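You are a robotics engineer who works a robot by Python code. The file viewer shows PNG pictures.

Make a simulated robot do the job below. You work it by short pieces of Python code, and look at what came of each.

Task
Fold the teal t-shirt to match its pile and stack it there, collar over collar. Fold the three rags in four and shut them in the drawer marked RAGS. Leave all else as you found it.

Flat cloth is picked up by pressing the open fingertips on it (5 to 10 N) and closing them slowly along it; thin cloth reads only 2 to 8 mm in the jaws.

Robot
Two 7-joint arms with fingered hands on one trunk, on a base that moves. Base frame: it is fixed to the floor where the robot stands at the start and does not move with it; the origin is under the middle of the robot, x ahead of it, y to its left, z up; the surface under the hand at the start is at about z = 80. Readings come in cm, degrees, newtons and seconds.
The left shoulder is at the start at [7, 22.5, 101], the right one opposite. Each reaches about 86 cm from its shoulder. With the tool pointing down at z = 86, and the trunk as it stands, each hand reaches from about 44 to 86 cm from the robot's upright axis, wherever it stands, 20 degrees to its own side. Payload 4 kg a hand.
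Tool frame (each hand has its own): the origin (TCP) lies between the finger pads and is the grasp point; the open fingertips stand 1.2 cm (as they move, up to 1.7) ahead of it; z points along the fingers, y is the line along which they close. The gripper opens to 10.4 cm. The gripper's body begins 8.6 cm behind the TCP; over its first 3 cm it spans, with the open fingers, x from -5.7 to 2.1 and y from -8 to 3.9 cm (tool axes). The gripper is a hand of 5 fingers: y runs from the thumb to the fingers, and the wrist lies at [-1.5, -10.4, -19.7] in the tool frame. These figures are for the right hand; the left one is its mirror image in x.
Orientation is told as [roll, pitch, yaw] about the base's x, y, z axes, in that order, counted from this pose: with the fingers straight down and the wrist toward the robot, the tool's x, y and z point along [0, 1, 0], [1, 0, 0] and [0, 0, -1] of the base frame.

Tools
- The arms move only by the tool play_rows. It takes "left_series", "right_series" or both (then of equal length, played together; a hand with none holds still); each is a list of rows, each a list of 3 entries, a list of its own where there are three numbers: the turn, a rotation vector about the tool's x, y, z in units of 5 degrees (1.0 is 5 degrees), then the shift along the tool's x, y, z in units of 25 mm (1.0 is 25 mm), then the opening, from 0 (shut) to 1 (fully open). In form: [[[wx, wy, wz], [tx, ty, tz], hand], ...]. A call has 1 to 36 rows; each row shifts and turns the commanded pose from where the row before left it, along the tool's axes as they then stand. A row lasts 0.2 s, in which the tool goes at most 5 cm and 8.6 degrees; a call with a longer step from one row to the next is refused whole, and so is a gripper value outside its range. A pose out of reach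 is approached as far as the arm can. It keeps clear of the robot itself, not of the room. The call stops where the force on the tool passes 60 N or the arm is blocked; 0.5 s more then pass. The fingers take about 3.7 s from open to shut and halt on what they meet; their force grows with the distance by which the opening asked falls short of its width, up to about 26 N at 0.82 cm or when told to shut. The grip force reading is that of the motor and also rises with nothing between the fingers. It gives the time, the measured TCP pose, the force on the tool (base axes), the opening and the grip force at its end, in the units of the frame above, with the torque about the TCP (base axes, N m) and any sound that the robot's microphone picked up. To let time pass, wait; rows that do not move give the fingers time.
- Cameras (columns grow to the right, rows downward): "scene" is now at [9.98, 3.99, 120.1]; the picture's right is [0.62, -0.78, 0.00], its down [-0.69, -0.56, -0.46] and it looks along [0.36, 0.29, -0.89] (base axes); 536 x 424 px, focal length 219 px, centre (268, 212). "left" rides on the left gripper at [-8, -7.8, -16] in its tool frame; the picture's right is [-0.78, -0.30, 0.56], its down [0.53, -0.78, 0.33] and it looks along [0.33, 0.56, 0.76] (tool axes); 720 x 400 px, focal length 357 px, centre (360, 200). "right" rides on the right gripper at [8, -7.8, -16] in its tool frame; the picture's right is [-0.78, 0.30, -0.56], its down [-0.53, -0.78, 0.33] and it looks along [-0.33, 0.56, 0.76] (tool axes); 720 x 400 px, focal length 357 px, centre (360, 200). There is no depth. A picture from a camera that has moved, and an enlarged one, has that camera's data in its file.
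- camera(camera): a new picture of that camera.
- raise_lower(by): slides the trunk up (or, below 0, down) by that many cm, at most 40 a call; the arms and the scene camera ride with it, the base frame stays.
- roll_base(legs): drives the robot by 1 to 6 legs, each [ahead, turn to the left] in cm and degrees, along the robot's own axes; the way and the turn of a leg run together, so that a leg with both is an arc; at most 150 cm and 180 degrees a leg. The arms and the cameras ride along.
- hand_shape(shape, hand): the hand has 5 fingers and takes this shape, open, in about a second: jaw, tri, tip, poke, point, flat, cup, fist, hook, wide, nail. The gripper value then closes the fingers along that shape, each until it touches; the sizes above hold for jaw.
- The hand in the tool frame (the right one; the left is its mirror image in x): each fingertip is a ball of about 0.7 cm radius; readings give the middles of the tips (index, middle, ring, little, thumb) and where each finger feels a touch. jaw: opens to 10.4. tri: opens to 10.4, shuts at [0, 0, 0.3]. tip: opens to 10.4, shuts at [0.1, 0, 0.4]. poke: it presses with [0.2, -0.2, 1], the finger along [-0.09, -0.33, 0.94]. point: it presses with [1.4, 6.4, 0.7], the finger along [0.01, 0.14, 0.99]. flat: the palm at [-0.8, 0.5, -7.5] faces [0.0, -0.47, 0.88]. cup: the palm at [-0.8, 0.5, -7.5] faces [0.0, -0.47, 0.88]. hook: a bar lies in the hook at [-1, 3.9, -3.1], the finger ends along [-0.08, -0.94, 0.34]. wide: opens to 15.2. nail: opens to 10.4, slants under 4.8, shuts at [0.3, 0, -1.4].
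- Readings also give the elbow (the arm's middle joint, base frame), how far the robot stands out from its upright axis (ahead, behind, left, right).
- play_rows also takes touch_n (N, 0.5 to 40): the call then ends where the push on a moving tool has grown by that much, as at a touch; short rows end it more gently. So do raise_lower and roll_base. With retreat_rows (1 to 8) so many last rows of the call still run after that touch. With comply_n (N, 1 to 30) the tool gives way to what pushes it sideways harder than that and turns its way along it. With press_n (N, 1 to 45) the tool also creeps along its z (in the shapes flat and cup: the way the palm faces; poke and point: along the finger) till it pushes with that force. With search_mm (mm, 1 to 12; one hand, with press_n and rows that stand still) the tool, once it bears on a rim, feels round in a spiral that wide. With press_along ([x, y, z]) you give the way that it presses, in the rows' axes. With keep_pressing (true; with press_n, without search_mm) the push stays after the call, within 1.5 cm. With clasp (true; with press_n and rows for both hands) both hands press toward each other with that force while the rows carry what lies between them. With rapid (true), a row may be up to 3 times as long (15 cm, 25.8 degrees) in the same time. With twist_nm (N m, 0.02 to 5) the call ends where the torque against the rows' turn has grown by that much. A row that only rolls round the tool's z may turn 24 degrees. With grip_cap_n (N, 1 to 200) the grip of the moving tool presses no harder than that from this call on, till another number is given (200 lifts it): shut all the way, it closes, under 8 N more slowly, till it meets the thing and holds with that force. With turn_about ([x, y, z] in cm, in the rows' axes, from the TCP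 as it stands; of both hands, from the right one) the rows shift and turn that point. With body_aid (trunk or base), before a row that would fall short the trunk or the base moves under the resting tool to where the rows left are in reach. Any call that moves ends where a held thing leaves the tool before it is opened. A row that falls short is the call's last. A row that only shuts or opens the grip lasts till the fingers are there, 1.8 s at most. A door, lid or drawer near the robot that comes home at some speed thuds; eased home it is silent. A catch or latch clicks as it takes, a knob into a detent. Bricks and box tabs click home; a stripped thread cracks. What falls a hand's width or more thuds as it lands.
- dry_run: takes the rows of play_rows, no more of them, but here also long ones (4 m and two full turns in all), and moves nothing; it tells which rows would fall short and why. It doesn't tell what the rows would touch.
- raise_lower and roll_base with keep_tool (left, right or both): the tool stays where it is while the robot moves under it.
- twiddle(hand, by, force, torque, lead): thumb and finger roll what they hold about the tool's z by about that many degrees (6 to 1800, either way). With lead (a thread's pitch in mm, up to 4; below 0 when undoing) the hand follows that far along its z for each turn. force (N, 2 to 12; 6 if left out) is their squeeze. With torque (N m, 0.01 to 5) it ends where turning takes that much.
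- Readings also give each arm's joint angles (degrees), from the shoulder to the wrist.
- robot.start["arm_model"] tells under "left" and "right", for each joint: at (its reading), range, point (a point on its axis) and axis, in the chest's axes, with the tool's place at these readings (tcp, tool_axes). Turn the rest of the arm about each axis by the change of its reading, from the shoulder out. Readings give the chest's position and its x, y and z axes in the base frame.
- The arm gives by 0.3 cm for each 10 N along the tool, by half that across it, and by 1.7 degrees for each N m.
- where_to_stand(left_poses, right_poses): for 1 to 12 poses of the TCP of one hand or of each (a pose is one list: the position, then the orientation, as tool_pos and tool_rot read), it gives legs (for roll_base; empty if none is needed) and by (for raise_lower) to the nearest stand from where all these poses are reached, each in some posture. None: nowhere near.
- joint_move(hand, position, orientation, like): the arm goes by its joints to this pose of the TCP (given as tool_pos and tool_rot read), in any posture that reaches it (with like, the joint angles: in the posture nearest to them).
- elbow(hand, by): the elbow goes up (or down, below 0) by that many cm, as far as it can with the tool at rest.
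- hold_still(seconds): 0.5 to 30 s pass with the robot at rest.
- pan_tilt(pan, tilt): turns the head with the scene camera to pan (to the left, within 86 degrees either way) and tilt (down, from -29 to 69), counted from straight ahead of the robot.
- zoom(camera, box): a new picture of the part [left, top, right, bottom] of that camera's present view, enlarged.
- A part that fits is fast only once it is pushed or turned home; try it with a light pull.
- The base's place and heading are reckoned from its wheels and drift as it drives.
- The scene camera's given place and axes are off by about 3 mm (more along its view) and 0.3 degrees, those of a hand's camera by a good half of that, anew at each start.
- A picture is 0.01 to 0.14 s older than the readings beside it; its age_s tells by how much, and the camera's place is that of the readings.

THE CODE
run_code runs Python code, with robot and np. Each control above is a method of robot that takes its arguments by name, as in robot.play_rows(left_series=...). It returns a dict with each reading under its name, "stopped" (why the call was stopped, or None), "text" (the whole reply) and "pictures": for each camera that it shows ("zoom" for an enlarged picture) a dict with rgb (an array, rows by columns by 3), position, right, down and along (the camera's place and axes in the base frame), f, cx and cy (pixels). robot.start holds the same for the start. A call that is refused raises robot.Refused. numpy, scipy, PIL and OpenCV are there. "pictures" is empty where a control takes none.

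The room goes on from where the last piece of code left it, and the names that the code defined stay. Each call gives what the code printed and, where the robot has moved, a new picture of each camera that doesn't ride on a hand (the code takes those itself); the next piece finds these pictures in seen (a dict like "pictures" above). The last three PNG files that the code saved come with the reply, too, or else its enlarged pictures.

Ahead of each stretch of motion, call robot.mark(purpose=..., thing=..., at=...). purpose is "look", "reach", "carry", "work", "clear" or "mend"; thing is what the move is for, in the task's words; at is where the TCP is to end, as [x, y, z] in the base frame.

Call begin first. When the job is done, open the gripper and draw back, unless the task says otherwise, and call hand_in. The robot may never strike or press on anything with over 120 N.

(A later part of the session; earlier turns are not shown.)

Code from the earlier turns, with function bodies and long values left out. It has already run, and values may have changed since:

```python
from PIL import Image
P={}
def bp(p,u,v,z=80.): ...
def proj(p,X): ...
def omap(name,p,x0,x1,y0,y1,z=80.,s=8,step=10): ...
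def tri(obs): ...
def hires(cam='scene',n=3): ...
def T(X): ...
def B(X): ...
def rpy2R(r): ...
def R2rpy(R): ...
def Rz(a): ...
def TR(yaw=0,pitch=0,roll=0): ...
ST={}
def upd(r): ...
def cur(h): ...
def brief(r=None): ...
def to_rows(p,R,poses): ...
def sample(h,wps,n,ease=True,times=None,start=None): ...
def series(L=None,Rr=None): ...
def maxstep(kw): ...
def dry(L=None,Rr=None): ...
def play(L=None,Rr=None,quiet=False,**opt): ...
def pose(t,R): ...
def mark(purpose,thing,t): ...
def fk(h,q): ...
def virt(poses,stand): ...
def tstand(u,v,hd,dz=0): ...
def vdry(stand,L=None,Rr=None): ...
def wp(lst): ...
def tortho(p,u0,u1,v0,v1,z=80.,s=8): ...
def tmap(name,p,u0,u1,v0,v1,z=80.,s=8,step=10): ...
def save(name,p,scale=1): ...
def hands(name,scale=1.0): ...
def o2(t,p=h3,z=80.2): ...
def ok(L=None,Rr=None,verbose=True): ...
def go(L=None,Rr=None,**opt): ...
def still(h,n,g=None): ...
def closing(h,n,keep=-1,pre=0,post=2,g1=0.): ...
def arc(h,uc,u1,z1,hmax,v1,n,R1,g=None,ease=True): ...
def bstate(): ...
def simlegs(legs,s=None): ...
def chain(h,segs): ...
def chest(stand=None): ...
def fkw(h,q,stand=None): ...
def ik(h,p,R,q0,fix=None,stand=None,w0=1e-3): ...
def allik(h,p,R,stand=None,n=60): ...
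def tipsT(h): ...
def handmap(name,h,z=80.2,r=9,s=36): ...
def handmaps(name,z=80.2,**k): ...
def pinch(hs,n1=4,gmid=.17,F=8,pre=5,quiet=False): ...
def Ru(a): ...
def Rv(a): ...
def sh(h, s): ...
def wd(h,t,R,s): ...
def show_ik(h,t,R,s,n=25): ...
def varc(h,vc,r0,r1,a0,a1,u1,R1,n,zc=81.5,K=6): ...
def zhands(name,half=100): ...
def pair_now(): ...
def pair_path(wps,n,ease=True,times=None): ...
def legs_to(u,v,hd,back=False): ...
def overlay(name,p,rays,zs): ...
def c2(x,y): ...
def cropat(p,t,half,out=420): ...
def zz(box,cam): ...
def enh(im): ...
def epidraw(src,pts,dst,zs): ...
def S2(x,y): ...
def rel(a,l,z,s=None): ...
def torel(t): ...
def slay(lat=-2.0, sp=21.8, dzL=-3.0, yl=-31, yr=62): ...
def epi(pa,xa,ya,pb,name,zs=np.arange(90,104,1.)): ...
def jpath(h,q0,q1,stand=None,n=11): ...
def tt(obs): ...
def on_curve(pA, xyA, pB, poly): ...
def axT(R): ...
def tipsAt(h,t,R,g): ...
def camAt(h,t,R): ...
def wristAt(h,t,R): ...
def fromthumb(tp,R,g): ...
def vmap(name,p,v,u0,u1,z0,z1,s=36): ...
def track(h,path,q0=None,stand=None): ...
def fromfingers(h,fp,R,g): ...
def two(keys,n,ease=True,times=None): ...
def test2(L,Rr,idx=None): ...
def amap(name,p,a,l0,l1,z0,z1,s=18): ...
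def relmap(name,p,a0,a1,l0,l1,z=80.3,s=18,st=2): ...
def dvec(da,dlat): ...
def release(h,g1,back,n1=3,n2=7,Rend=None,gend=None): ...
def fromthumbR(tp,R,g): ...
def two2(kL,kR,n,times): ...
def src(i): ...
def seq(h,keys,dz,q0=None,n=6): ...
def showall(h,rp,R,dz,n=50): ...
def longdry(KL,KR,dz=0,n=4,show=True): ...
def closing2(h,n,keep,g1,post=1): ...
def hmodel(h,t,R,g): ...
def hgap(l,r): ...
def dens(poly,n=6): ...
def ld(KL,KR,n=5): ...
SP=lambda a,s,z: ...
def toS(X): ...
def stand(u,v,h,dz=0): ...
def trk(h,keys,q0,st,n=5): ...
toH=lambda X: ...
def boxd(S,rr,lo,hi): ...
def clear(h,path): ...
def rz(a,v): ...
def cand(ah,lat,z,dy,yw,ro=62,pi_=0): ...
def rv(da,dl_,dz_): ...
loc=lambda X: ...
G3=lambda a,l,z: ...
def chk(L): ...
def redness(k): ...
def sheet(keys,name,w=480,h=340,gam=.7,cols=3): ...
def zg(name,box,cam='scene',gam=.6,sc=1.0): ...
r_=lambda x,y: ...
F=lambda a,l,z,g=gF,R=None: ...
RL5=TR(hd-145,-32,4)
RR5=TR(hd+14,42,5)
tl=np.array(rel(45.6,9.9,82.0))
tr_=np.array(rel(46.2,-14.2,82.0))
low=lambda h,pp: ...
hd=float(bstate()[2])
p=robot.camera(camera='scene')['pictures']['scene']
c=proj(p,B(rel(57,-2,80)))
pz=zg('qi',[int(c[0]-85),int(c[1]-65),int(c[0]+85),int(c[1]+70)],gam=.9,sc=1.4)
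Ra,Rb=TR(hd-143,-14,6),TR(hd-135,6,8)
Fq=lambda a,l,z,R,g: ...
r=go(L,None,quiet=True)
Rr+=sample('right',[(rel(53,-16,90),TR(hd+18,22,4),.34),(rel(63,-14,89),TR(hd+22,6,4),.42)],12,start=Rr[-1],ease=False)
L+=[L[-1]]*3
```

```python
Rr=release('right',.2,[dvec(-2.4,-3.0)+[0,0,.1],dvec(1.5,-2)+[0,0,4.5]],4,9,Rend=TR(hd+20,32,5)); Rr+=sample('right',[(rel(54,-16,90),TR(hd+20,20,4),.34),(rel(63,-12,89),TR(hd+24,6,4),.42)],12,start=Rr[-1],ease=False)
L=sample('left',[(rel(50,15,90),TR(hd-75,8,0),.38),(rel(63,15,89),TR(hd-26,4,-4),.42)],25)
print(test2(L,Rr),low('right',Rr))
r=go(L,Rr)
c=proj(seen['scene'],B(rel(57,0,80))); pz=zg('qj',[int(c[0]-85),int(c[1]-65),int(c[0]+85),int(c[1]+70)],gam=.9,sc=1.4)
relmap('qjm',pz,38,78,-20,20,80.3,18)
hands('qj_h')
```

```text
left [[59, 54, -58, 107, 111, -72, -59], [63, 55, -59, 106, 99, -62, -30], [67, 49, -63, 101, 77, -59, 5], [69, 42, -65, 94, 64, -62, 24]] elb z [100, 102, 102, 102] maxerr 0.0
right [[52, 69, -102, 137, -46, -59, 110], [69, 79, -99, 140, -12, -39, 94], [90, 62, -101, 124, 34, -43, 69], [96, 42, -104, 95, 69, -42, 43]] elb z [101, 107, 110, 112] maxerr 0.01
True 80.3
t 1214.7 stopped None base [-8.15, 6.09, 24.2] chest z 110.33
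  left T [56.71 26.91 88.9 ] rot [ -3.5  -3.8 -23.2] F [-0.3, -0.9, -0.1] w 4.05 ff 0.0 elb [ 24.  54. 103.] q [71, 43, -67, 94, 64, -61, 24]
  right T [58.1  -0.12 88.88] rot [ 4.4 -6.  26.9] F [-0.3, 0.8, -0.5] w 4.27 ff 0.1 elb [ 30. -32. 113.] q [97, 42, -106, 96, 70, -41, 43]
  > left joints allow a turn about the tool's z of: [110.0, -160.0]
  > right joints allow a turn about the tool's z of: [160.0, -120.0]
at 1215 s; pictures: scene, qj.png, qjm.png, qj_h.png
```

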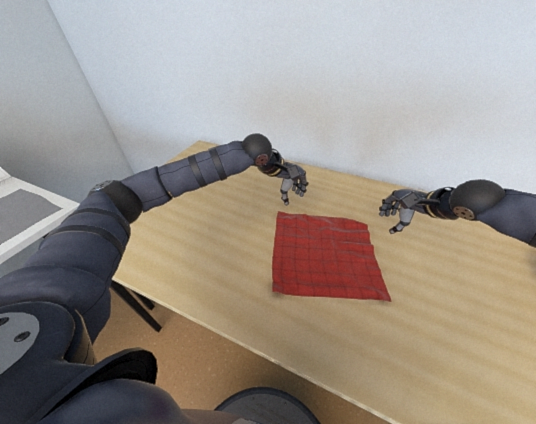

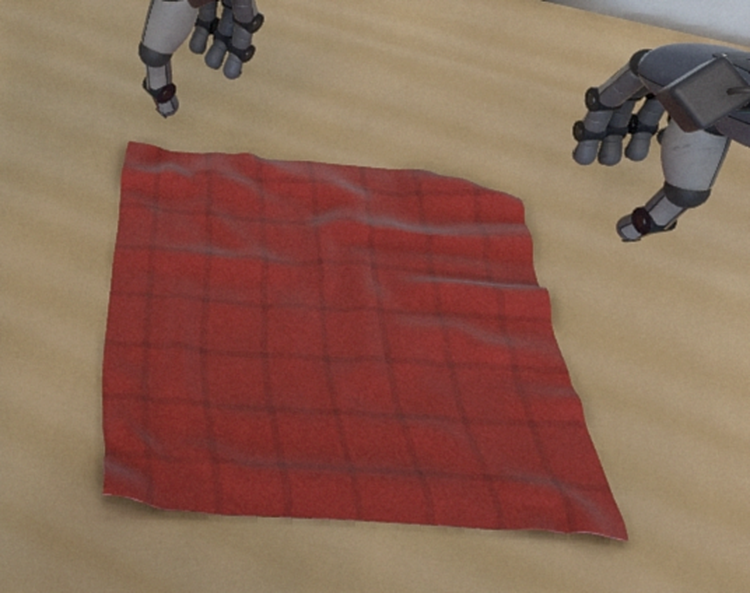

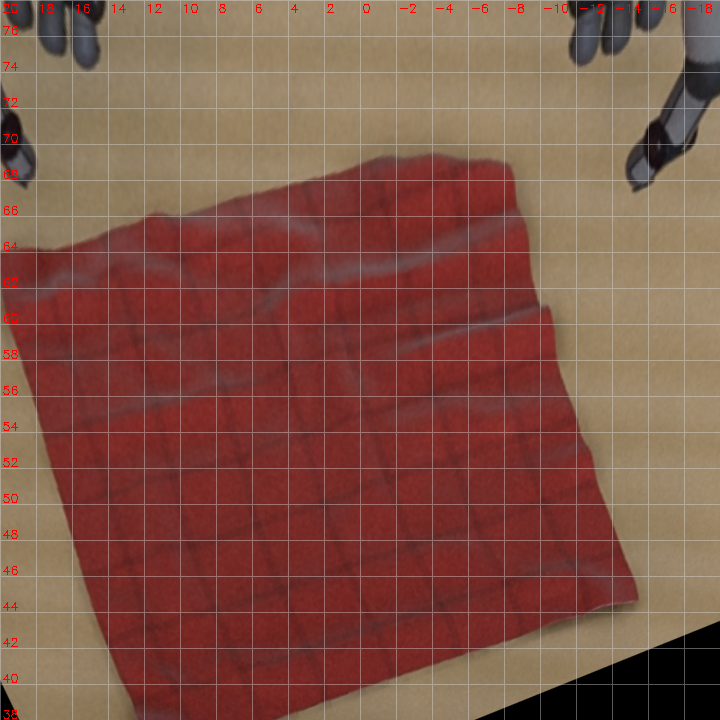

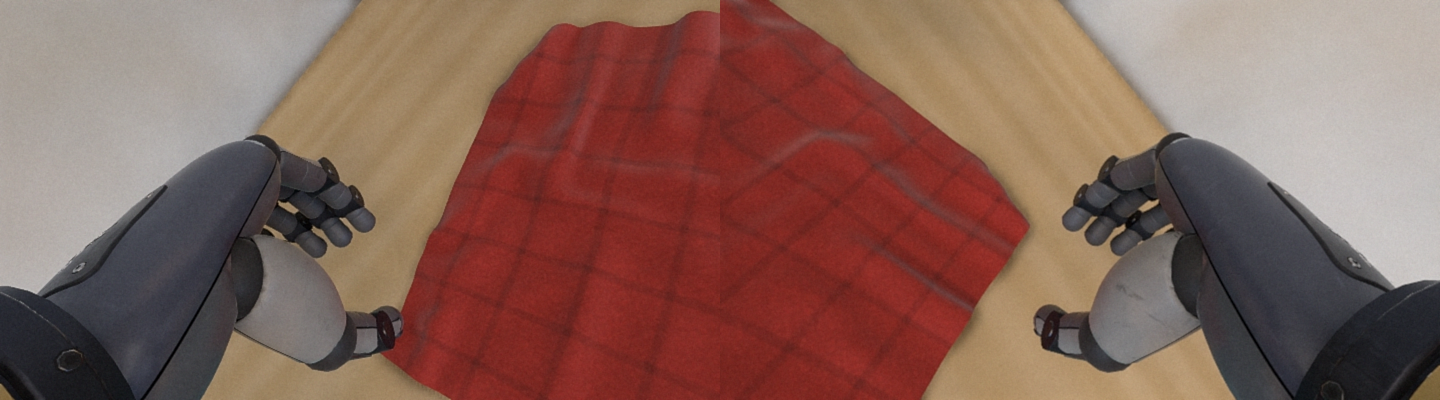

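```python
zg('qk_r',[200,110,340,270],'right',gam=.65)
S_=P['qj']; cs={k:T(bp(S_,x/1.4,y/1.4,80.3)) for k,(x,y) in {'NL':(103,494),'NR':(627,541),'FL':(129,142),'FR':(523,201)}.items()}
print({k:v.round(1).tolist() for k,v in cs.items()},[round(np.linalg.norm(cs[a]-cs[b]),1) for a,b in (('NL','NR'),('NL','FL'),('NR','FR'),('FL','FR'))])
e1=(cs['NL']-cs['NR']); e1/=np.linalg.norm(e1); av=np.array([e1[1],-e1[0],0]); ya=np.degrees(np.arctan2(av[1],av[0])); C0=cs['NR']*[1,1,0]; print(ya,[toS(cs[k]) for k in cs])
for legs in ([[-7.,10.]],[[-7,5]]):
    S=simlegs(legs); print(legs,S); st=stand(*S,0)
    trk('left',[(SP(27.8,26.3,82),TR(ya-18,0,-3)),(SP(16,26.3,92),TR(ya-22,30,-6)),(SP(2.3,26.3,82.5),TR(ya-28,42,-4)),(SP(3,33,86),TR(ya-65,27,6)),(SP(2.5,24.5,85),TR(ya-124,38,25)),(SP(4.4,15,91),TR(ya-93,13,24)),(SP(3.6,3,82.9),TR(ya-86,-36,14))],ST['left_joint angles'],st)
    trk('right',[(SP(24.5,2.3,82),TR(ya+10,0,3)),(SP(16,2.3,92),TR(ya+8,30,6)),(SP(2.3,2.3,82.5),TR(ya+8,42,5)),(SP(12,26,82),TR(ya+51,0,0)),(SP(13,15,91),TR(ya+85,29,0)),(SP(12.8,3,82.9),TR(ya+92,44,0))],ST['right_joint angles'],st)
```

```text
{'NL': [30.4, 22.3, 80.3], 'NR': [39.9, -4.5, 80.3], 'FL': [57.3, 32.2, 80.3], 'FR': [63.7, 3.7, 80.3]} [np.float64(28.4), np.float64(28.7), np.float64(25.1), np.float64(29.2)]
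19.605493878366598 [array([ 0.  , 28.44, 80.3 ]), array([ 0. ,  0. , 80.3]), array([28.66, 28.73, 80.3 ]), array([25.14, -0.21, 80.3 ])]
[[-7.0, 10.0]] [-12.32   7.65  13.  ]
  left [57.3 29.6 82. ] [73, 15, -73, 58, 52, -58, 35] err 0.0 elb [ 18.  44. 101.] wr [ 47.  32. 102.]
  left [46.2 25.7 92. ] [61, 36, -67, 113, 16, -60, 64] err 0.01 elb [ 9. 54. 97.] wr [ 28.  30. 104.]
  left [33.3 21.1 82.5] [32, 42, -73, 129, -30, -55, 79] err 0.01 elb [-1. 54. 89.] wr [13. 27. 90.]
  left [31.7 27.6 86. ] [82, 63, -105, 126, 27, -16, 45] err 0.03 elb [ -1.  63. 108.] wr [18. 40. 99.]
  left [34.1 19.4 85. ] [89, 40, -119, 93, 13, 44, 38] err 0.01 elb [ 11.  56. 109.] wr [32. 40. 93.]
  left [39.1 11.1 91. ] [116, 18, -127, 110, 30, -13, 57] err 0.01 elb [ 16.  46. 123.] wr [ 29.  23. 107.]
  left [42.3 -0.5 82.9] [83, -23, -91, 49, 74, -81, -14] err 2.24 elb [ 21.  23. 107.] wr [ 39.  -2. 105.]
  right [62.3  5.9 82. ] [87, 31, -102, 63, 84, -41, 21] err 0.0 elb [ 31. -21. 108.] wr [ 54.  -1. 102.]
  right [54.2  3.  92. ] [77, 59, -86, 109, 27, -34, 68] err 0.02 elb [ 23. -35. 106.] wr [ 39.  -9. 104.]
  right [41.3 -1.5 82.5] [38, 72, -77, 127, -41, -40, 111] err 0.02 elb [ 14. -41. 101.] wr [ 24. -14.  90.]
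  right [42.5 24.  82. ] [90, 21, -105, 86, 83, -38, 12] err 0.04 elb [ 33. -15. 110.] wr [ 40.  14. 102.]
  right [47.2 14.  91. ] [70, 35, -68, 69, 132, -66, -73] err 0.02 elb [ 30. -24. 102.] wr [ 53.  -4. 103.]
  right [51.   2.6 82.9] [67, 22, -62, 15, 142, -104, -109] err 0.12 elb [ 30. -17.  99.] wr [ 60. -17.  90.]
[[-7, 5]] [-12.36   7.95   8.  ]
  left [57.3 29.6 82. ] [71, 23, -72, 65, 50, -60, 39] err 0.0 elb [ 19.  46. 101.] wr [ 47.  32. 102.]
  left [46.2 25.7 92. ] [59, 43, -66, 117, 15, -61, 67] err 0.01 elb [10. 55. 98.] wr [ 28.  30. 104.]
  left [33.3 21.1 82.5] [31, 47, -74, 132, -33, -59, 83] err 0.01 elb [ 1. 56. 90.] wr [13. 27. 90.]
  left [31.7 27.6 86. ] [75, 71, -99, 130, 27, -17, 44] err 0.04 elb [ -1.  63. 107.] wr [18. 40. 99.]
  left [34.1 19.4 85. ] [89, 47, -120, 98, 13, 42, 37] err 0.03 elb [ 12.  57. 109.] wr [32. 40. 93.]
  left [39.1 11.1 91. ] [116, 25, -127, 114, 31, -17, 55] err 0.01 elb [ 18.  47. 123.] wr [ 29.  23. 107.]
  left [42.3 -0.5 82.9] [90, -23, -105, 45, 89, -77, -14] err 0.19 elb [ 23.  21. 110.] wr [ 40.  -4. 105.]
  right [62.3  5.9 82. ] [85, 23, -99, 55, 86, -42, 15] err 0.0 elb [ 30. -20. 107.] wr [ 54.  -1. 102.]
  right [54.2  3.  92. ] [76, 52, -83, 105, 30, -34, 62] err 0.02 elb [ 22. -35. 105.] wr [ 39.  -9. 104.]
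  right [41.3 -1.5 82.5] [32, 65, -66, 124, -34, -34, 98] err 0.02 elb [ 11. -41.  97.] wr [ 24. -14.  90.]
  right [42.5 24.  82. ] [85, 15, -98, 81, 83, -43, 6] err 0.03 elb [ 31. -15. 107.] wr [ 40.  14. 102.]
  right [47.2 14.  91. ] [70, 26, -64, 62, 128, -70, -74] err 0.01 elb [ 28. -22. 101.] wr [ 53.  -4. 103.]
  right [51.   2.6 82.9] [70, 14, -58, 8, 136, -106, -111] err 1.39 elb [ 29. -15. 100.] wr [ 59. -17.  90.]
at 1215 s; pictures: qk_r.png
```

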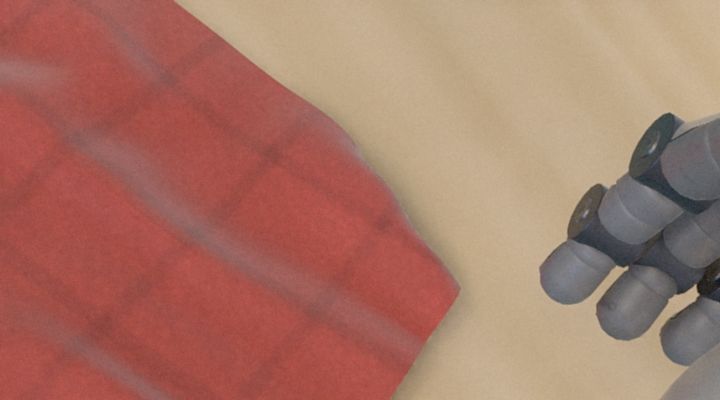

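```python
RLq=TR(ya-14,-1,-2); RRq=TR(ya+6,-1.5,2)
gl=SP(27.9,26.3,82.0); gr=SP(24.9,2.3,82.1)
print([toS(t).round(1).tolist() for t in tipsAt('left',gl,RLq,.46)],[toS(t).round(1).tolist() for t in tipsAt('right',gr,RRq,.46)])
L=sample('left',[(gl+[0,0,4.5]-1.0*av,TR(ya-20,0,-3),.45),(gl+[0,0,2.2],RLq,.46)],9); Rr=sample('right',[(gr+[0,0,4.5]-1.0*av,RRq,.45),(gr+[0,0,2.2],RRq,.46)],9)
print(test2(L,Rr),min(hgap((T(a[0]),a[1],a[2]),(T(b[0]),b[1],b[2]))[0] for a,b in zip(L,Rr)))
mark('reach','red rag',gr)
r=go(L,Rr)
a=handmap(None,'left',80.3,r=9,s=34); b=handmap(None,'right',80.5,r=9,s=34)
Image.fromarray(np.hstack([a,b])).save('qlm.png')
```

```text
[[30.8, 25.0, 81.6], [31.2, 26.6, 81.5], [31.7, 28.2, 81.8], [32.0, 29.7, 83.3], [24.8, 27.1, 81.8]] [[27.9, 3.2, 81.7], [28.1, 1.5, 81.6], [28.4, -0.1, 81.9], [28.5, -1.6, 83.4], [21.7, 2.0, 81.9]]
left [[71, 43, -67, 95, 58, -65, 34], [70, 42, -68, 96, 53, -69, 44], [69, 41, -69, 96, 49, -73, 52], [68, 39, -70, 93, 45, -73, 56]] elb z [102, 102, 101, 101] maxerr 0.0
right [[97, 34, -105, 88, 73, -44, 42], [96, 28, -105, 81, 76, -46, 40], [94, 24, -105, 75, 78, -47, 37], [92, 23, -106, 73, 78, -45, 37]] elb z [113, 112, 112, 111] maxerr 0.0
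True 6.1
t 1217.6 stopped None base [-8.15, 6.09, 24.2] chest z 110.52
  left T [57.41 29.56 84.32] rot [-2.5  1.1  5.6] F [-0.7, 0.2, 0.0] w 4.54 ff 0.1 elb [ 25.  52. 101.] q [68, 39, -70, 92, 46, -73, 56]
  right T [62.71  5.99 84.39] rot [ 1.6  1.6 25.7] F [1.4, 2.6, -0.4] w 4.72 ff 0.1 elb [ 34. -23. 111.] q [92, 23, -104, 73, 77, -46, 36]
  > left joints allow a turn about the tool's z of: [120.0, -120.0]
  > right joints allow a turn about the tool's z of: [100.0, -60.0]
at 1218 s; pictures: scene, qlm.png
```

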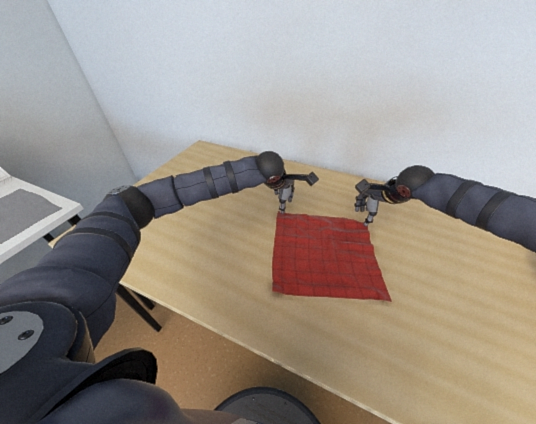

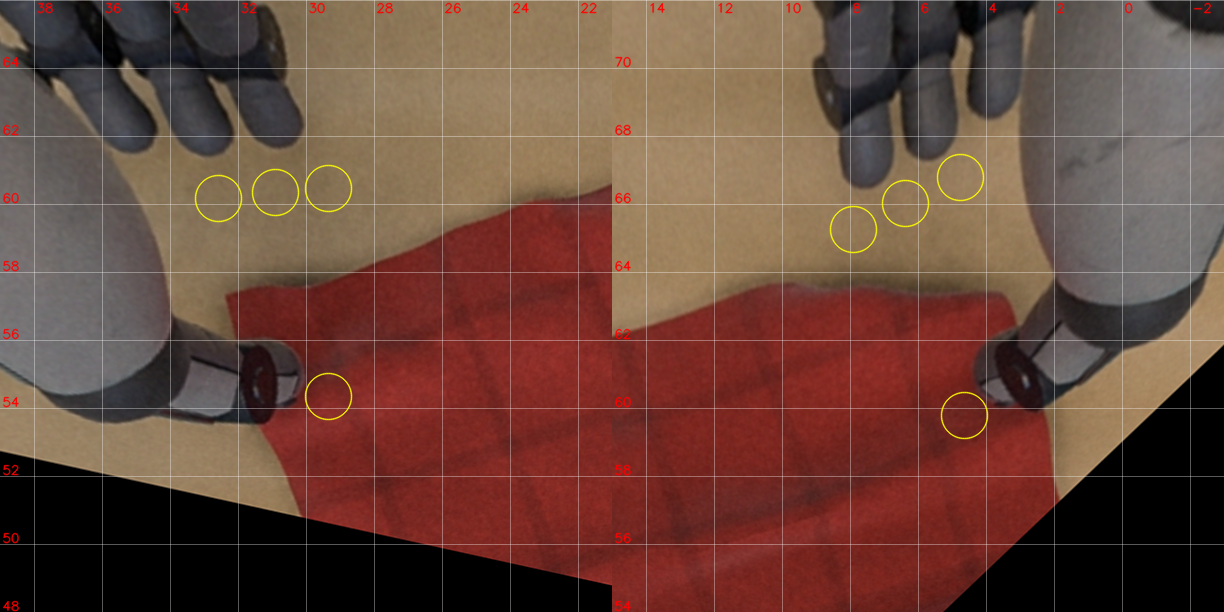

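```python
gl=T(cur('left')[0])+[-.4,.1,0]; gl[2]=81.8; gr=T(cur('right')[0])+[0,-.1,0]; gr[2]=81.9
L=sample('left',[(gl,RLq,.46)],4); Rr=sample('right',[(gr,RRq,.46)],4)
r=go(L,Rr,quiet=True)
r=play(still('left',6),still('right',6),press_n=7,keep_pressing=True,quiet=True)
print(ST['left_force'],ST['right_force'],tipsT('left')[:,2].round(1),tipsT('right')[:,2].round(1))
r=play(closing2('left',5,-0.7,.25),closing2('right',5,-0.7,.25),press_n=6,keep_pressing=True)
a=zz([270,170,490,350],'left'); b=zz([230,170,450,350],'right')
im=np.hstack([a['rgb'],b['rgb']]).astype(float); Image.fromarray((255*(im/255)**.7).astype(np.uint8)).save('qm.png')
```

```text
[-2.3, 0.5, 7.5] [1.1, -0.4, 5.3] [80.9 80.9 81.1 82.2 81. ] [80.7 80.7 81.  82.2 80.9]
t 1222.4 stopped None base [-8.15, 6.09, 24.2] chest z 110.53
  left T [56.34 29.57 81.13] rot [-2.   0.5  5.6] F [0.2, 0.1, 5.5] w 2.05 ff 1.6 elb [ 24.  52. 100.] q [64, 39, -71, 94, 42, -71, 58]
  right T [61.93  5.67 81.07] rot [ 1.9  1.2 25.8] F [2.0, 1.8, 5.4] w 1.97 ff 2.0 elb [ 34. -23. 109.] q [88, 24, -105, 74, 72, -43, 39]
  > left_still pressing with: 6
  > left_touch: [[-0.78, 1.38, 1.02], [1.58, 1.39, 1.06], -, -, -]
  > right_still pressing with: 6
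  > right_touch: [[0.86, 1.36, 1.17], [-1.35, 1.24, 0.97], -, -, -]
  > left joints allow a turn about the tool's z of: [120.0, -130.0]
  > right joints allow a turn about the tool's z of: [100.0, -70.0]
at 1222 s; pictures: scene, qm.png
```

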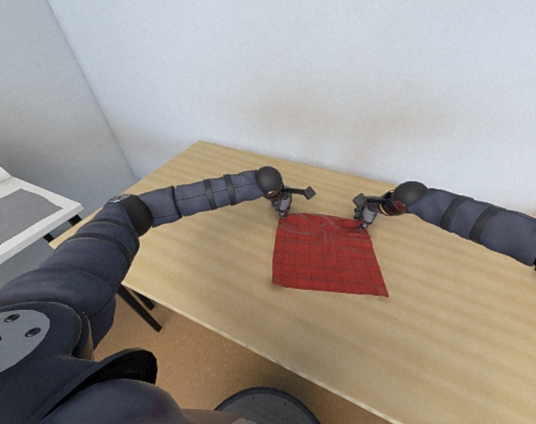

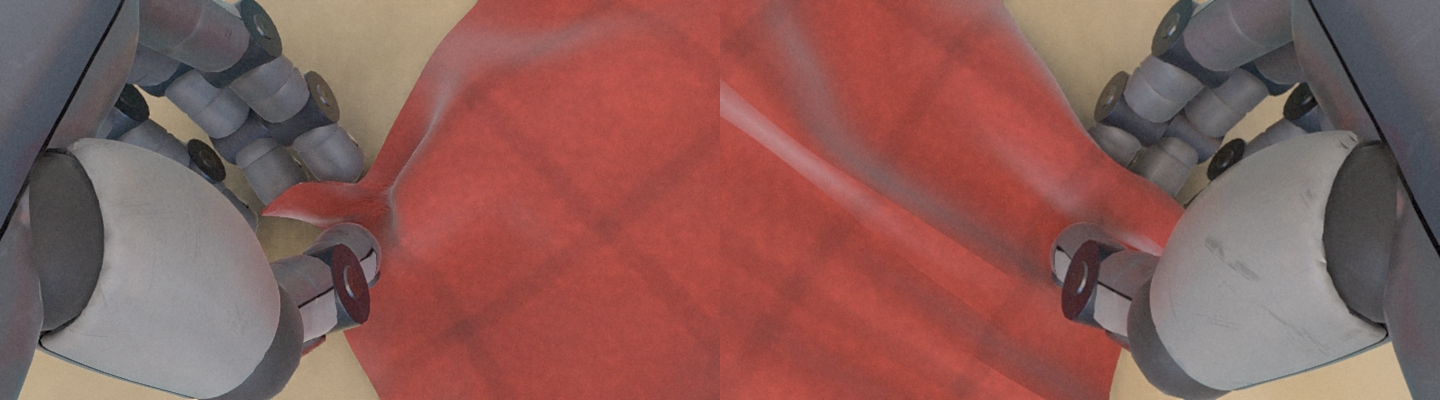

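```python
r=play(closing2('left',5,-0.2,0,post=2),closing2('right',5,-0.2,0,post=2),press_n=4,quiet=True,grip_cap_n=17)
print(ST['left_gripper_width'],ST['right_gripper_width'],ST['left_finger_force'],ST['right_finger_force'])
a0=zz([300,190,460,330],'left'); b0=zz([260,190,420,330],'right')
pl=T(cur('left')[0]); pr=T(cur('right')[0]); print(toS(pl),toS(pr),np.linalg.norm(pl-pr))
mark('work','red rag',(46,-2,82.5))
L=sample('left',[(pl+[0,0,4.5],TR(ya-16,6,-4),0)],6); Rr=sample('right',[(pr+[0,0,4.5],TR(ya+5,6,4),0)],6)
r=go(L,Rr)
a=zz([280,170,500,360],'left'); b=zz([220,170,440,360],'right')
im=np.vstack([np.hstack([a0['rgb'],b0['rgb']]),np.hstack([a['rgb'],b['rgb']])]).astype(float); Image.fromarray((255*(im/255)**.7).astype(np.uint8)).save('qn.png')
c=proj(seen['scene'],B(rel(57,2,80))); pz=zg('qns',[int(c[0]-80),int(c[1]-70),int(c[0]+80),int(c[1]+55)],gam=.9,sc=1.4)
```

```text
0.76 0.85 17.1 17.1
[26.6  26.62 81.13] [23.86  2.12 81.11] 24.65280714239252
t 1226.5 stopped None base [-8.15, 6.09, 24.2] chest z 110.52
  left T [56.05 29.53 85.21] rot [-3.8 -5.8  3.8] F [-1.2, -0.8, -1.5] w 0.42 ff 17.1 elb [ 22.  54. 100.] q [65, 43, -68, 101, 39, -70, 60]
  right T [61.7   5.51 85.33] rot [ 4.  -5.9 24.5] F [1.6, 0.9, -0.1] w 0.54 ff 17.0 elb [ 33. -26. 110.] q [90, 30, -102, 83, 64, -42, 48]
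  > left joints allow a turn about the tool's z of: [160.0, -140.0]
  > right joints allow a turn about the tool's z of: [120.0, -90.0]
at 1227 s; pictures: scene, qn.png, qns.png
```

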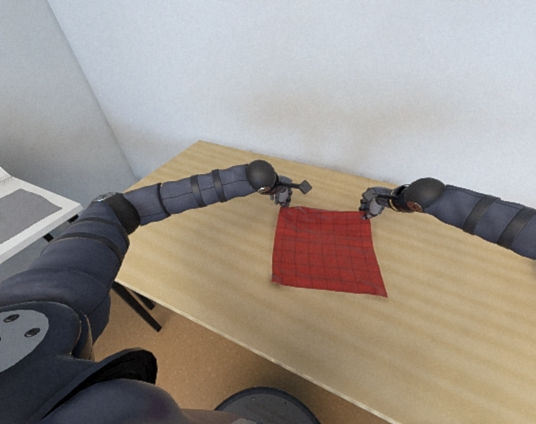

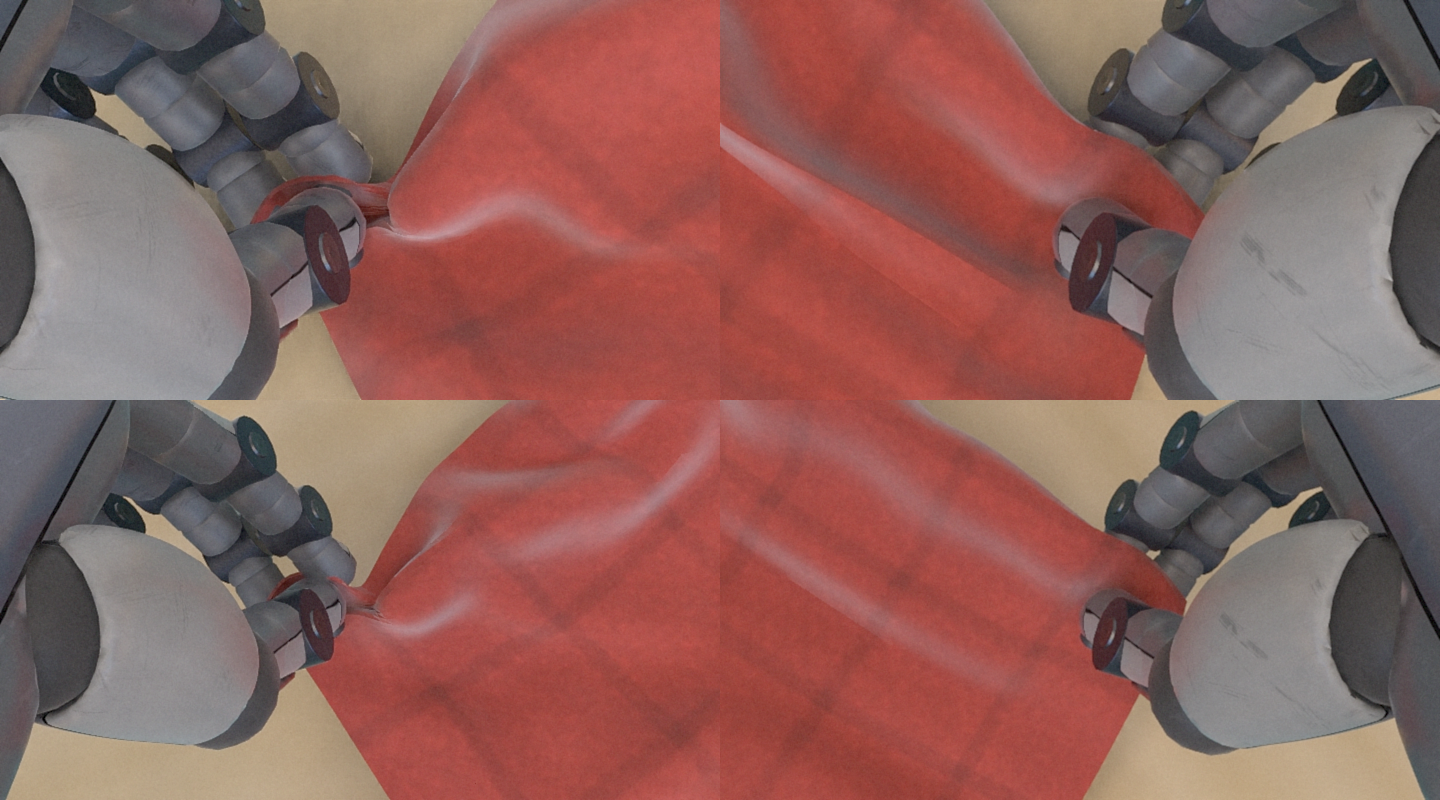

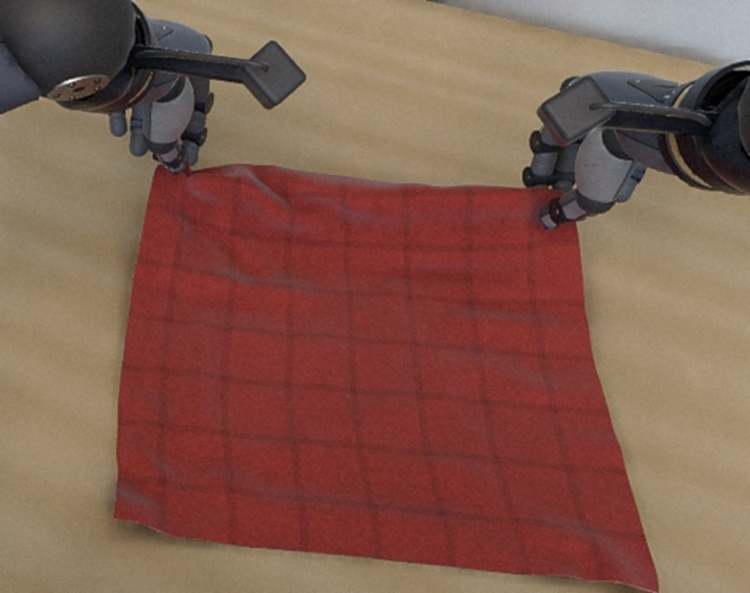

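```python
def frame(c,y):
    global C0,av,e1,ya
    ya=y; C0=np.array([c[0],c[1],0.]); av=np.array([np.cos(np.radians(y)),np.sin(np.radians(y)),0]); e1=np.array([-av[1],av[0],0])
def key(pL,pR,RL,RR): pL=np.array(pL); pR=np.array(pR); return ((pL+pR)/2,pL-pR,np.linalg.norm(pL-pR),RL,RR)
frame((43,-3.4),9); k1=key(SP(24.2,26.6,85.3),SP(21.3,2.2,85.3),TR(ya-17,12,-5),TR(ya+5,12,5))
frame((44.3,-2.6),0); k2=key(SP(24.2,26.6,85.3),SP(21.3,2.2,85.3),TR(ya-17,16,-6),TR(ya+5,16,6))
frame((47,-2.6),-1); k3=key(SP(24.2,26.6,85.5),SP(21.3,2.2,85.5),TR(ya-17,20,-6),TR(ya+5,20,6))
L,Rr=two([k1,k2,k3],19,times=[1.8,3.3,4.1])
print(test2(L,Rr),k3)
r=go(L,Rr)
c=proj(seen['scene'],B(rel(63,0,80))); pz=zg('qo',[int(c[0]-75),int(c[1]-60),int(c[0]+75),int(c[1]+58)],gam=.9,sc=1.4)
tmap('qom',pz,40,76,-10,32,80.3,20,2)
```

```text
left [[65, 41, -68, 95, 40, -62, 53], [67, 35, -69, 82, 46, -50, 40], [69, 28, -69, 66, 57, -38, 21], [70, 25, -69, 59, 61, -34, 15]] elb z [100, 100, 100, 100] maxerr 0.01
right [[89, 32, -102, 85, 56, -42, 56], [87, 34, -100, 87, 44, -44, 69], [84, 34, -98, 85, 34, -46, 77], [83, 33, -98, 82, 31, -44, 79]] elb z [109, 108, 107, 106] maxerr 0.0
True (array([70. , 11.4, 85.5]), array([ 3.33, 24.35,  0.  ]), np.float64(24.571731725704645), array([[-0.02,  0.94,  0.35],
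       [ 0.99,  0.05, -0.09],
       [-0.1 ,  0.34, -0.93]]), array([[-0.46,  0.85,  0.26],
       [ 0.88,  0.4 ,  0.24],
       [ 0.1 ,  0.34, -0.93]]))
t 1233.8 stopped None base [-8.15, 6.09, 24.2] chest z 110.61
  left T [71.69 23.55 85.5 ] rot [ -5.8 -19.7 -18.3] F [0.2, -0.3, -1.0] w 0.2 ff 17.0 elb [ 29.  45. 101.] q [70, 24, -69, 59, 62, -34, 14]
  right T [68.35 -0.82 85.51] rot [  6.4 -19.9   3.9] F [0.5, 0.6, 0.1] w 0.38 ff 17.4 elb [ 32. -28. 107.] q [84, 33, -98, 81, 31, -43, 79]
  > left joints allow a turn about the tool's z of: [0.0, -100.0]
  > right joints allow a turn about the tool's z of: [110.0, -30.0]
at 1234 s; pictures: scene, qo.png, qom.png
```

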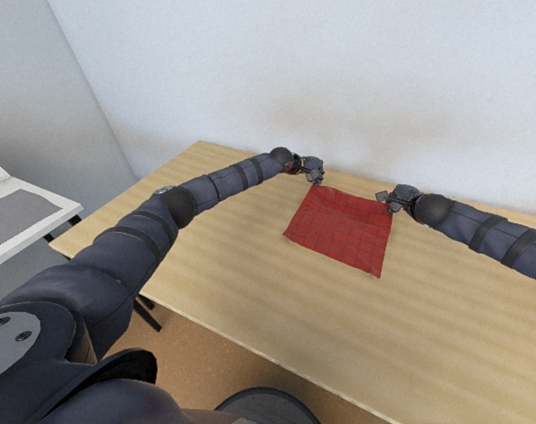

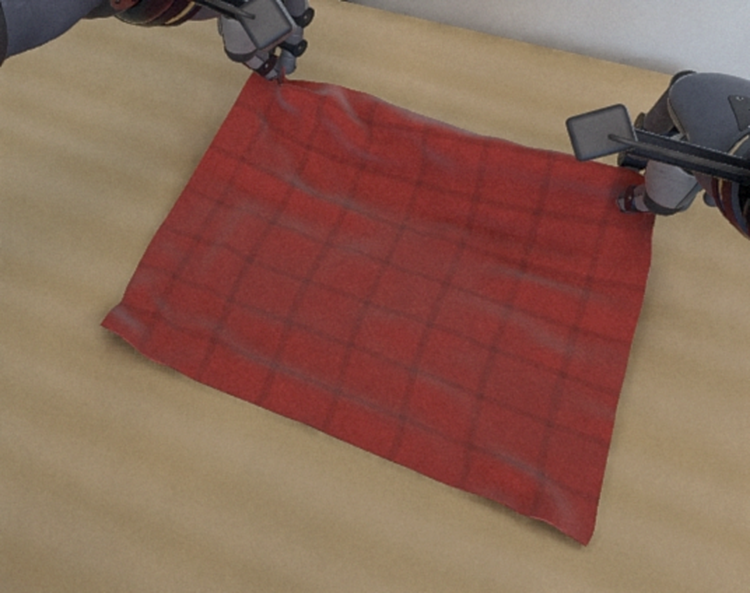

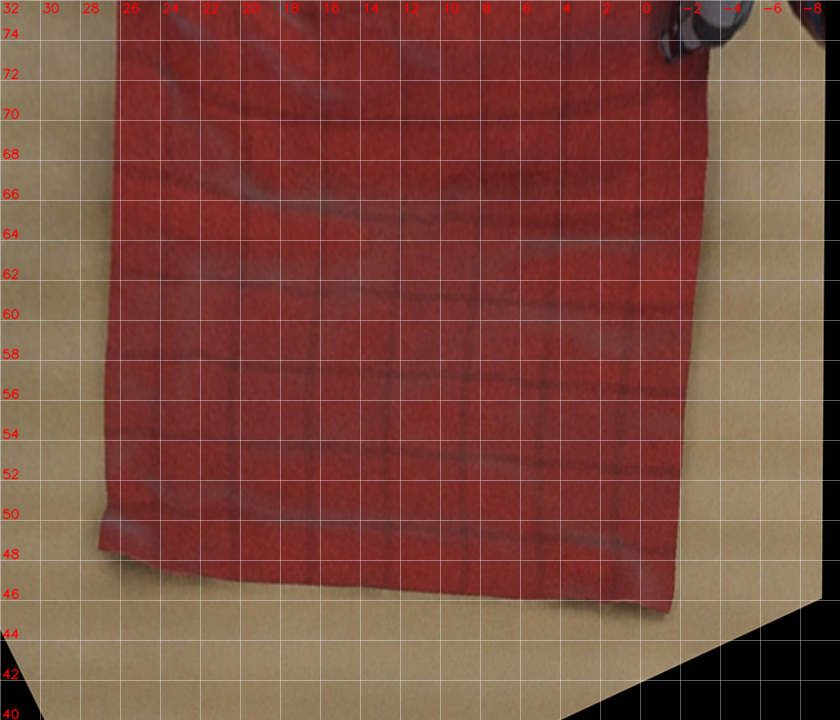

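```python
frame((45.6,-1.6),-3.3); print(toS(T(cur('left')[0])),toS(T(cur('right')[0])))
sl,sr=26.45,2.1
def kk(al,zl,ar,zr,p): return key(SP(al,sl,80+zl),SP(ar,sr,80+zr),TR(ya-20,p,-6),TR(ya+8,p,6))
keys=[kk(21.3,9.6,19.2,7.7,26),kk(15.5,11.2,14.8,8.8,32),kk(9.6,9.3,10.5,7.5,38),kk(5.4,5.6,7.6,5.0,44)]
L,Rr=two(keys,19,times=[1.1,2.2,3.3,4.4])
print(test2(L,Rr),[round(np.linalg.norm(a[0]-b[0]),1) for a,b in zip(L,Rr)][::3])
r=go(L,Rr)
c=proj(seen['scene'],B(SP(6,14,81))); pz=zg('qp',[int(c[0]-75),int(c[1]-60),int(c[0]+75),int(c[1]+58)],gam=.9,sc=1.4)
zg('qp_l',[280,0,720,400],'left',gam=.75); zg('qp_r',[0,0,440,400],'right',gam=.75)
```

```text
[24.6  26.61 85.5 ] [22.67  2.09 85.51]
left [[69, 31, -67, 71, 62, -33, 15], [58, 43, -59, 96, 43, -32, 31], [35, 48, -46, 111, 21, -26, 42], [24, 46, -40, 112, 12, -21, 43]] elb z [100, 97, 92, 89] maxerr 0.01
right [[82, 38, -97, 92, 21, -48, 86], [78, 44, -95, 109, 5, -58, 95], [70, 46, -97, 118, -15, -67, 103], [66, 46, -99, 118, -24, -70, 106]] elb z [106, 105, 101, 100] maxerr 0.0
True [np.float64(24.6), np.float64(24.6), np.float64(24.5), np.float64(24.5), np.float64(24.4), np.float64(24.4), np.float64(24.5)]
t 1239.8 stopped None base [-8.15, 6.09, 24.2] chest z 110.53
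  left T [52.49 24.38 85.52] rot [ -6.2 -43.7 -22.9] F [1.7, -0.4, 0.0] w 0.19 ff 16.7 elb [11. 55. 90.] q [25, 47, -42, 112, 10, -21, 46]
  right T [53.28  0.07 84.89] rot [  5.9 -44.1   4.7] F [0.9, 1.1, 1.4] w 0.36 ff 17.2 elb [ 26. -34. 100.] q [66, 45, -100, 118, -24, -70, 107]
  > left joints allow a turn about the tool's z of: [290.0, -90.0]
  > right joints allow a turn about the tool's z of: [110.0, -330.0]
at 1240 s; pictures: scene, qp.png, qp_l.png, qp_r.png
```

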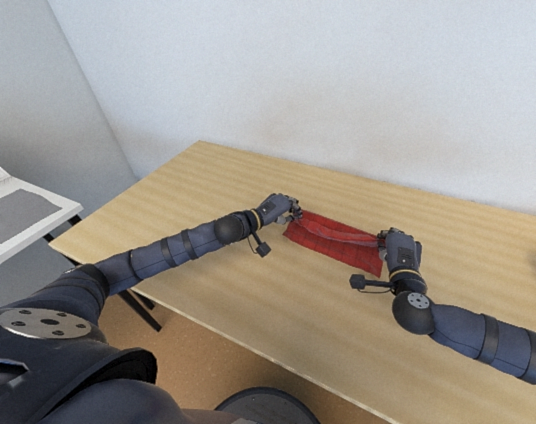

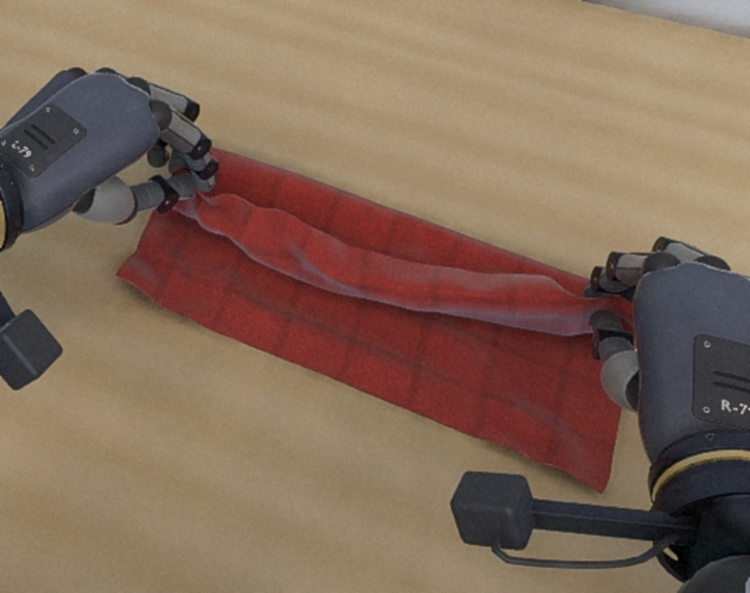

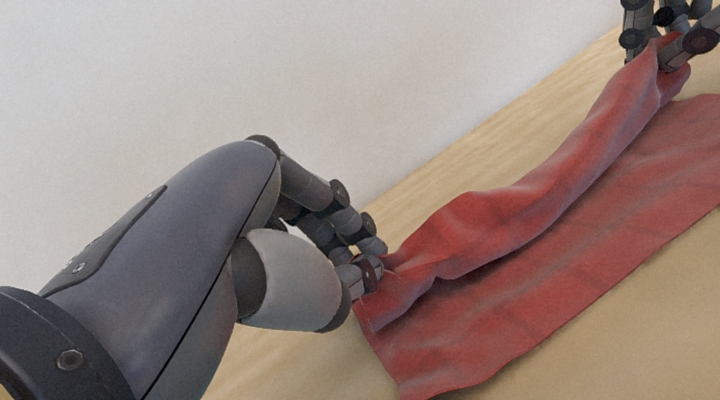

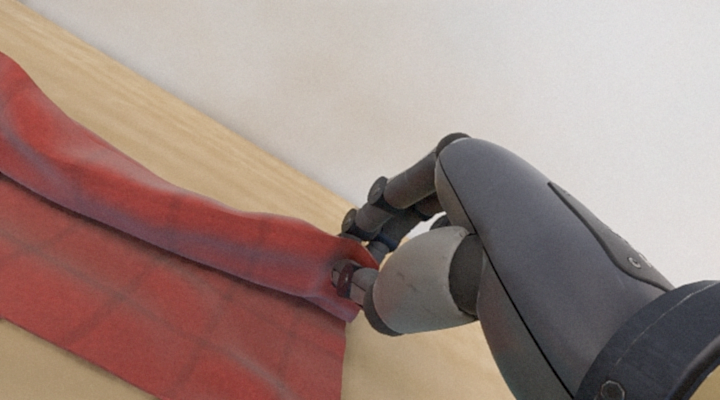

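```python
S_=P['qp']; f=1/1.4
for nm,(x,y),z in [('NL',(116,274),80.8),('hem',(300,364),80.3),('NR',(603,491),80.5),('crease L',(215,148),81.3),('crease M',(400,212),81.3),('crease R',(585,277),81.3)]:
    print(nm,toS(T(bp(S_,x*f,y*f,z))))
topS=[(205,197),(222,193),(250,203),(300,218),(345,243),(400,258),(470,272),(545,275),(570,293),(600,298)]; topS=[(x*f,y*f) for x,y in topS]
botS=[(175,210),(200,218),(240,247),(290,275),(350,297),(430,312),(500,324),(580,334)]; botS=[(x*f,y*f) for x,y in botS]
for xy in [(420,225),(465,191),(520,182),(575,130),(625,68)]: print('top',toS(on_curve(P['qp_l'],xy,S_,topS)[1]))
for xy in [(378,328),(440,280),(500,258),(570,207),(650,120)]: print('bot',toS(on_curve(P['qp_l'],xy,S_,botS)[1]))
```

```text
NL [ 0.91 28.63 80.8 ]
hem [ 0.23 16.63 80.3 ]
NR [-0.12  0.22 80.5 ]
crease L [13.72 27.37 81.3 ]
crease M [13.75 14.74 81.3 ]
crease R [13.69  3.49 81.3 ]
top [ 5.75 22.68 85.63]
top [ 5.95 19.4  85.66]
top [ 7.6  15.41 83.46]
top [ 8.13 10.08 83.94]
top [ 7.92  5.15 85.51]
bot [ 7.45 27.77 81.06]
bot [ 5.52 23.44 82.37]
bot [ 5.57 19.79 81.25]
bot [ 6.37 14.02 80.73]
bot [ 9.58  3.37 80.62]
at 1240 s; pictures: none, as the robot has not moved
```

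```python
keys=[kk(3.4,3.6,5.9,3.5,46),kk(2.0,2.35,4.6,2.4,47)]
L,Rr=two(keys,8)
print(test2(L,Rr),low('left',L),low('right',Rr))
r=go(L,Rr)
c=proj(seen['scene'],B(SP(6,14,81))); pz=zg('qq',[int(c[0]-75),int(c[1]-60),int(c[0]+75),int(c[1]+58)],gam=.9,sc=1.4)
zg('qq_l',[280,0,720,400],'left',gam=.75); zg('qq_r',[0,0,440,400],'right',gam=.75)
```

```text
left [[20, 46, -39, 113, 7, -19, 46], [15, 45, -36, 114, 4, -16, 46], [11, 45, -34, 114, 1, -14, 46], [11, 44, -34, 114, 1, -14, 46]] elb z [88, 87, 87, 86] maxerr 0.0
right [[65, 45, -101, 119, -27, -71, 108], [63, 45, -102, 119, -31, -73, 109], [61, 45, -103, 119, -34, -74, 110], [61, 45, -103, 119, -34, -75, 110]] elb z [99, 98, 98, 98] maxerr 0.0
True 80.8 80.8
t 1241.9 stopped None base [-8.15, 6.09, 24.2] chest z 110.53
  left T [49.11 24.68 82.39] rot [ -6.1 -47.4 -23.3] F [0.9, 0.2, 0.0] w 0.19 ff 16.4 elb [ 5. 54. 87.] q [10, 44, -33, 114, 1, -14, 46]
  right T [50.37  0.22 82.45] rot [  5.8 -46.9   4.7] F [0.0, 0.6, 0.6] w 0.36 ff 17.3 elb [ 25. -34.  98.] q [60, 45, -102, 119, -34, -74, 109]
  > left joints allow a turn about the tool's z of: [280.0, -70.0]
  > right joints allow a turn about the tool's z of: [120.0, -320.0]
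at 1242 s; pictures: scene, qq.png, qq_l.png, qq_r.png
```

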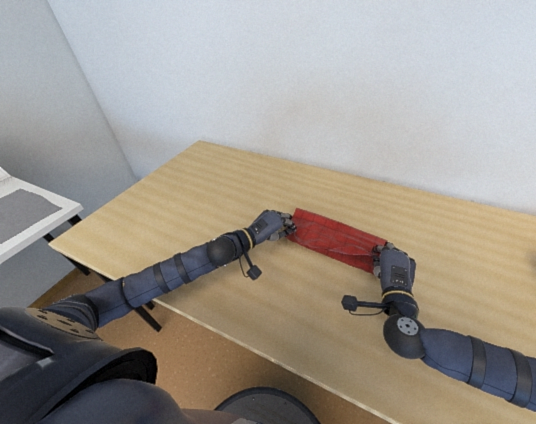

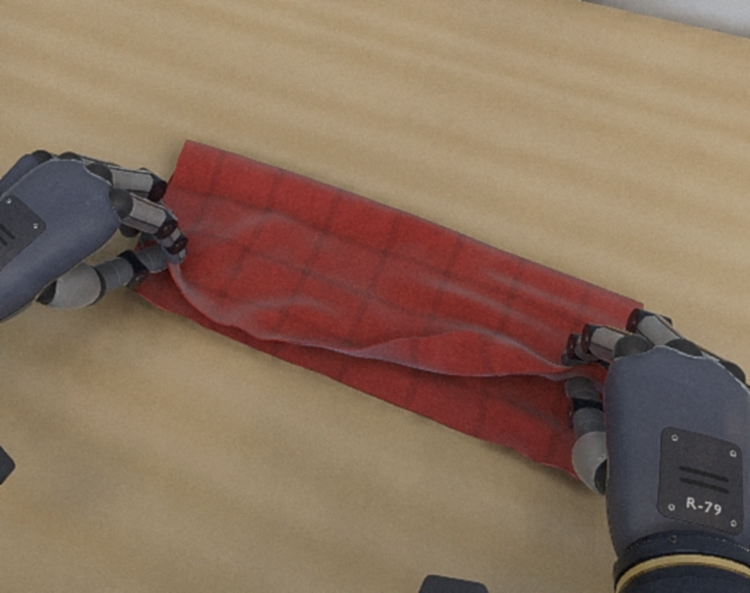

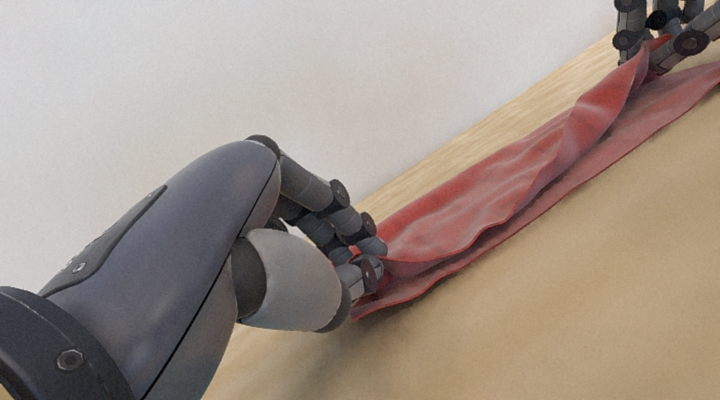

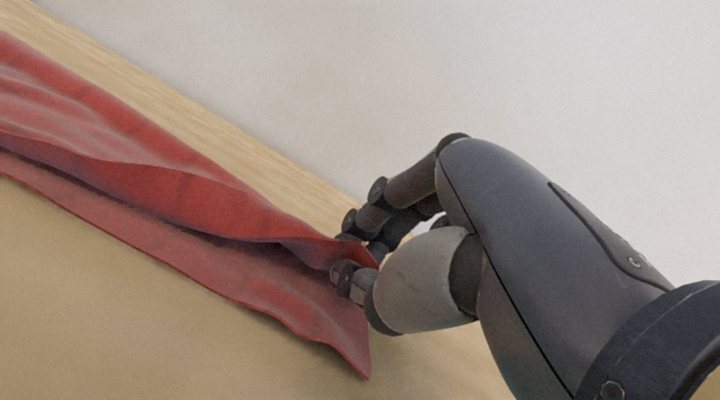

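```python
tmap('qqm',P['qq'],42,66,-6,32,80.8,28,2)
S_=P['qq']
for nm,(x,y),z in [('hem',(330,378),80.3),('hem R',(560,466),80.4),('crease L',(187,140),81.3),('crease M',(420,218),81.3),('crease R',(642,303),81.3),('top hem',(240,333),81.2),('top hem2',(350,356),81.3)]:
    print(nm,toS(T(bp(S_,x*f,y*f,z))))
```

```text
hem [ 0.12 14.82 80.3 ]
hem R [ 0.41  2.41 80.4 ]
crease L [13.57 29.35 81.3 ]
crease M [13.83 13.48 81.3 ]
crease R [13.2  0.2 81.3]
top hem [-0.01 20.29 81.2 ]
top hem2 [ 1.34 14.23 81.3 ]
at 1242 s; pictures: qqm.png
```

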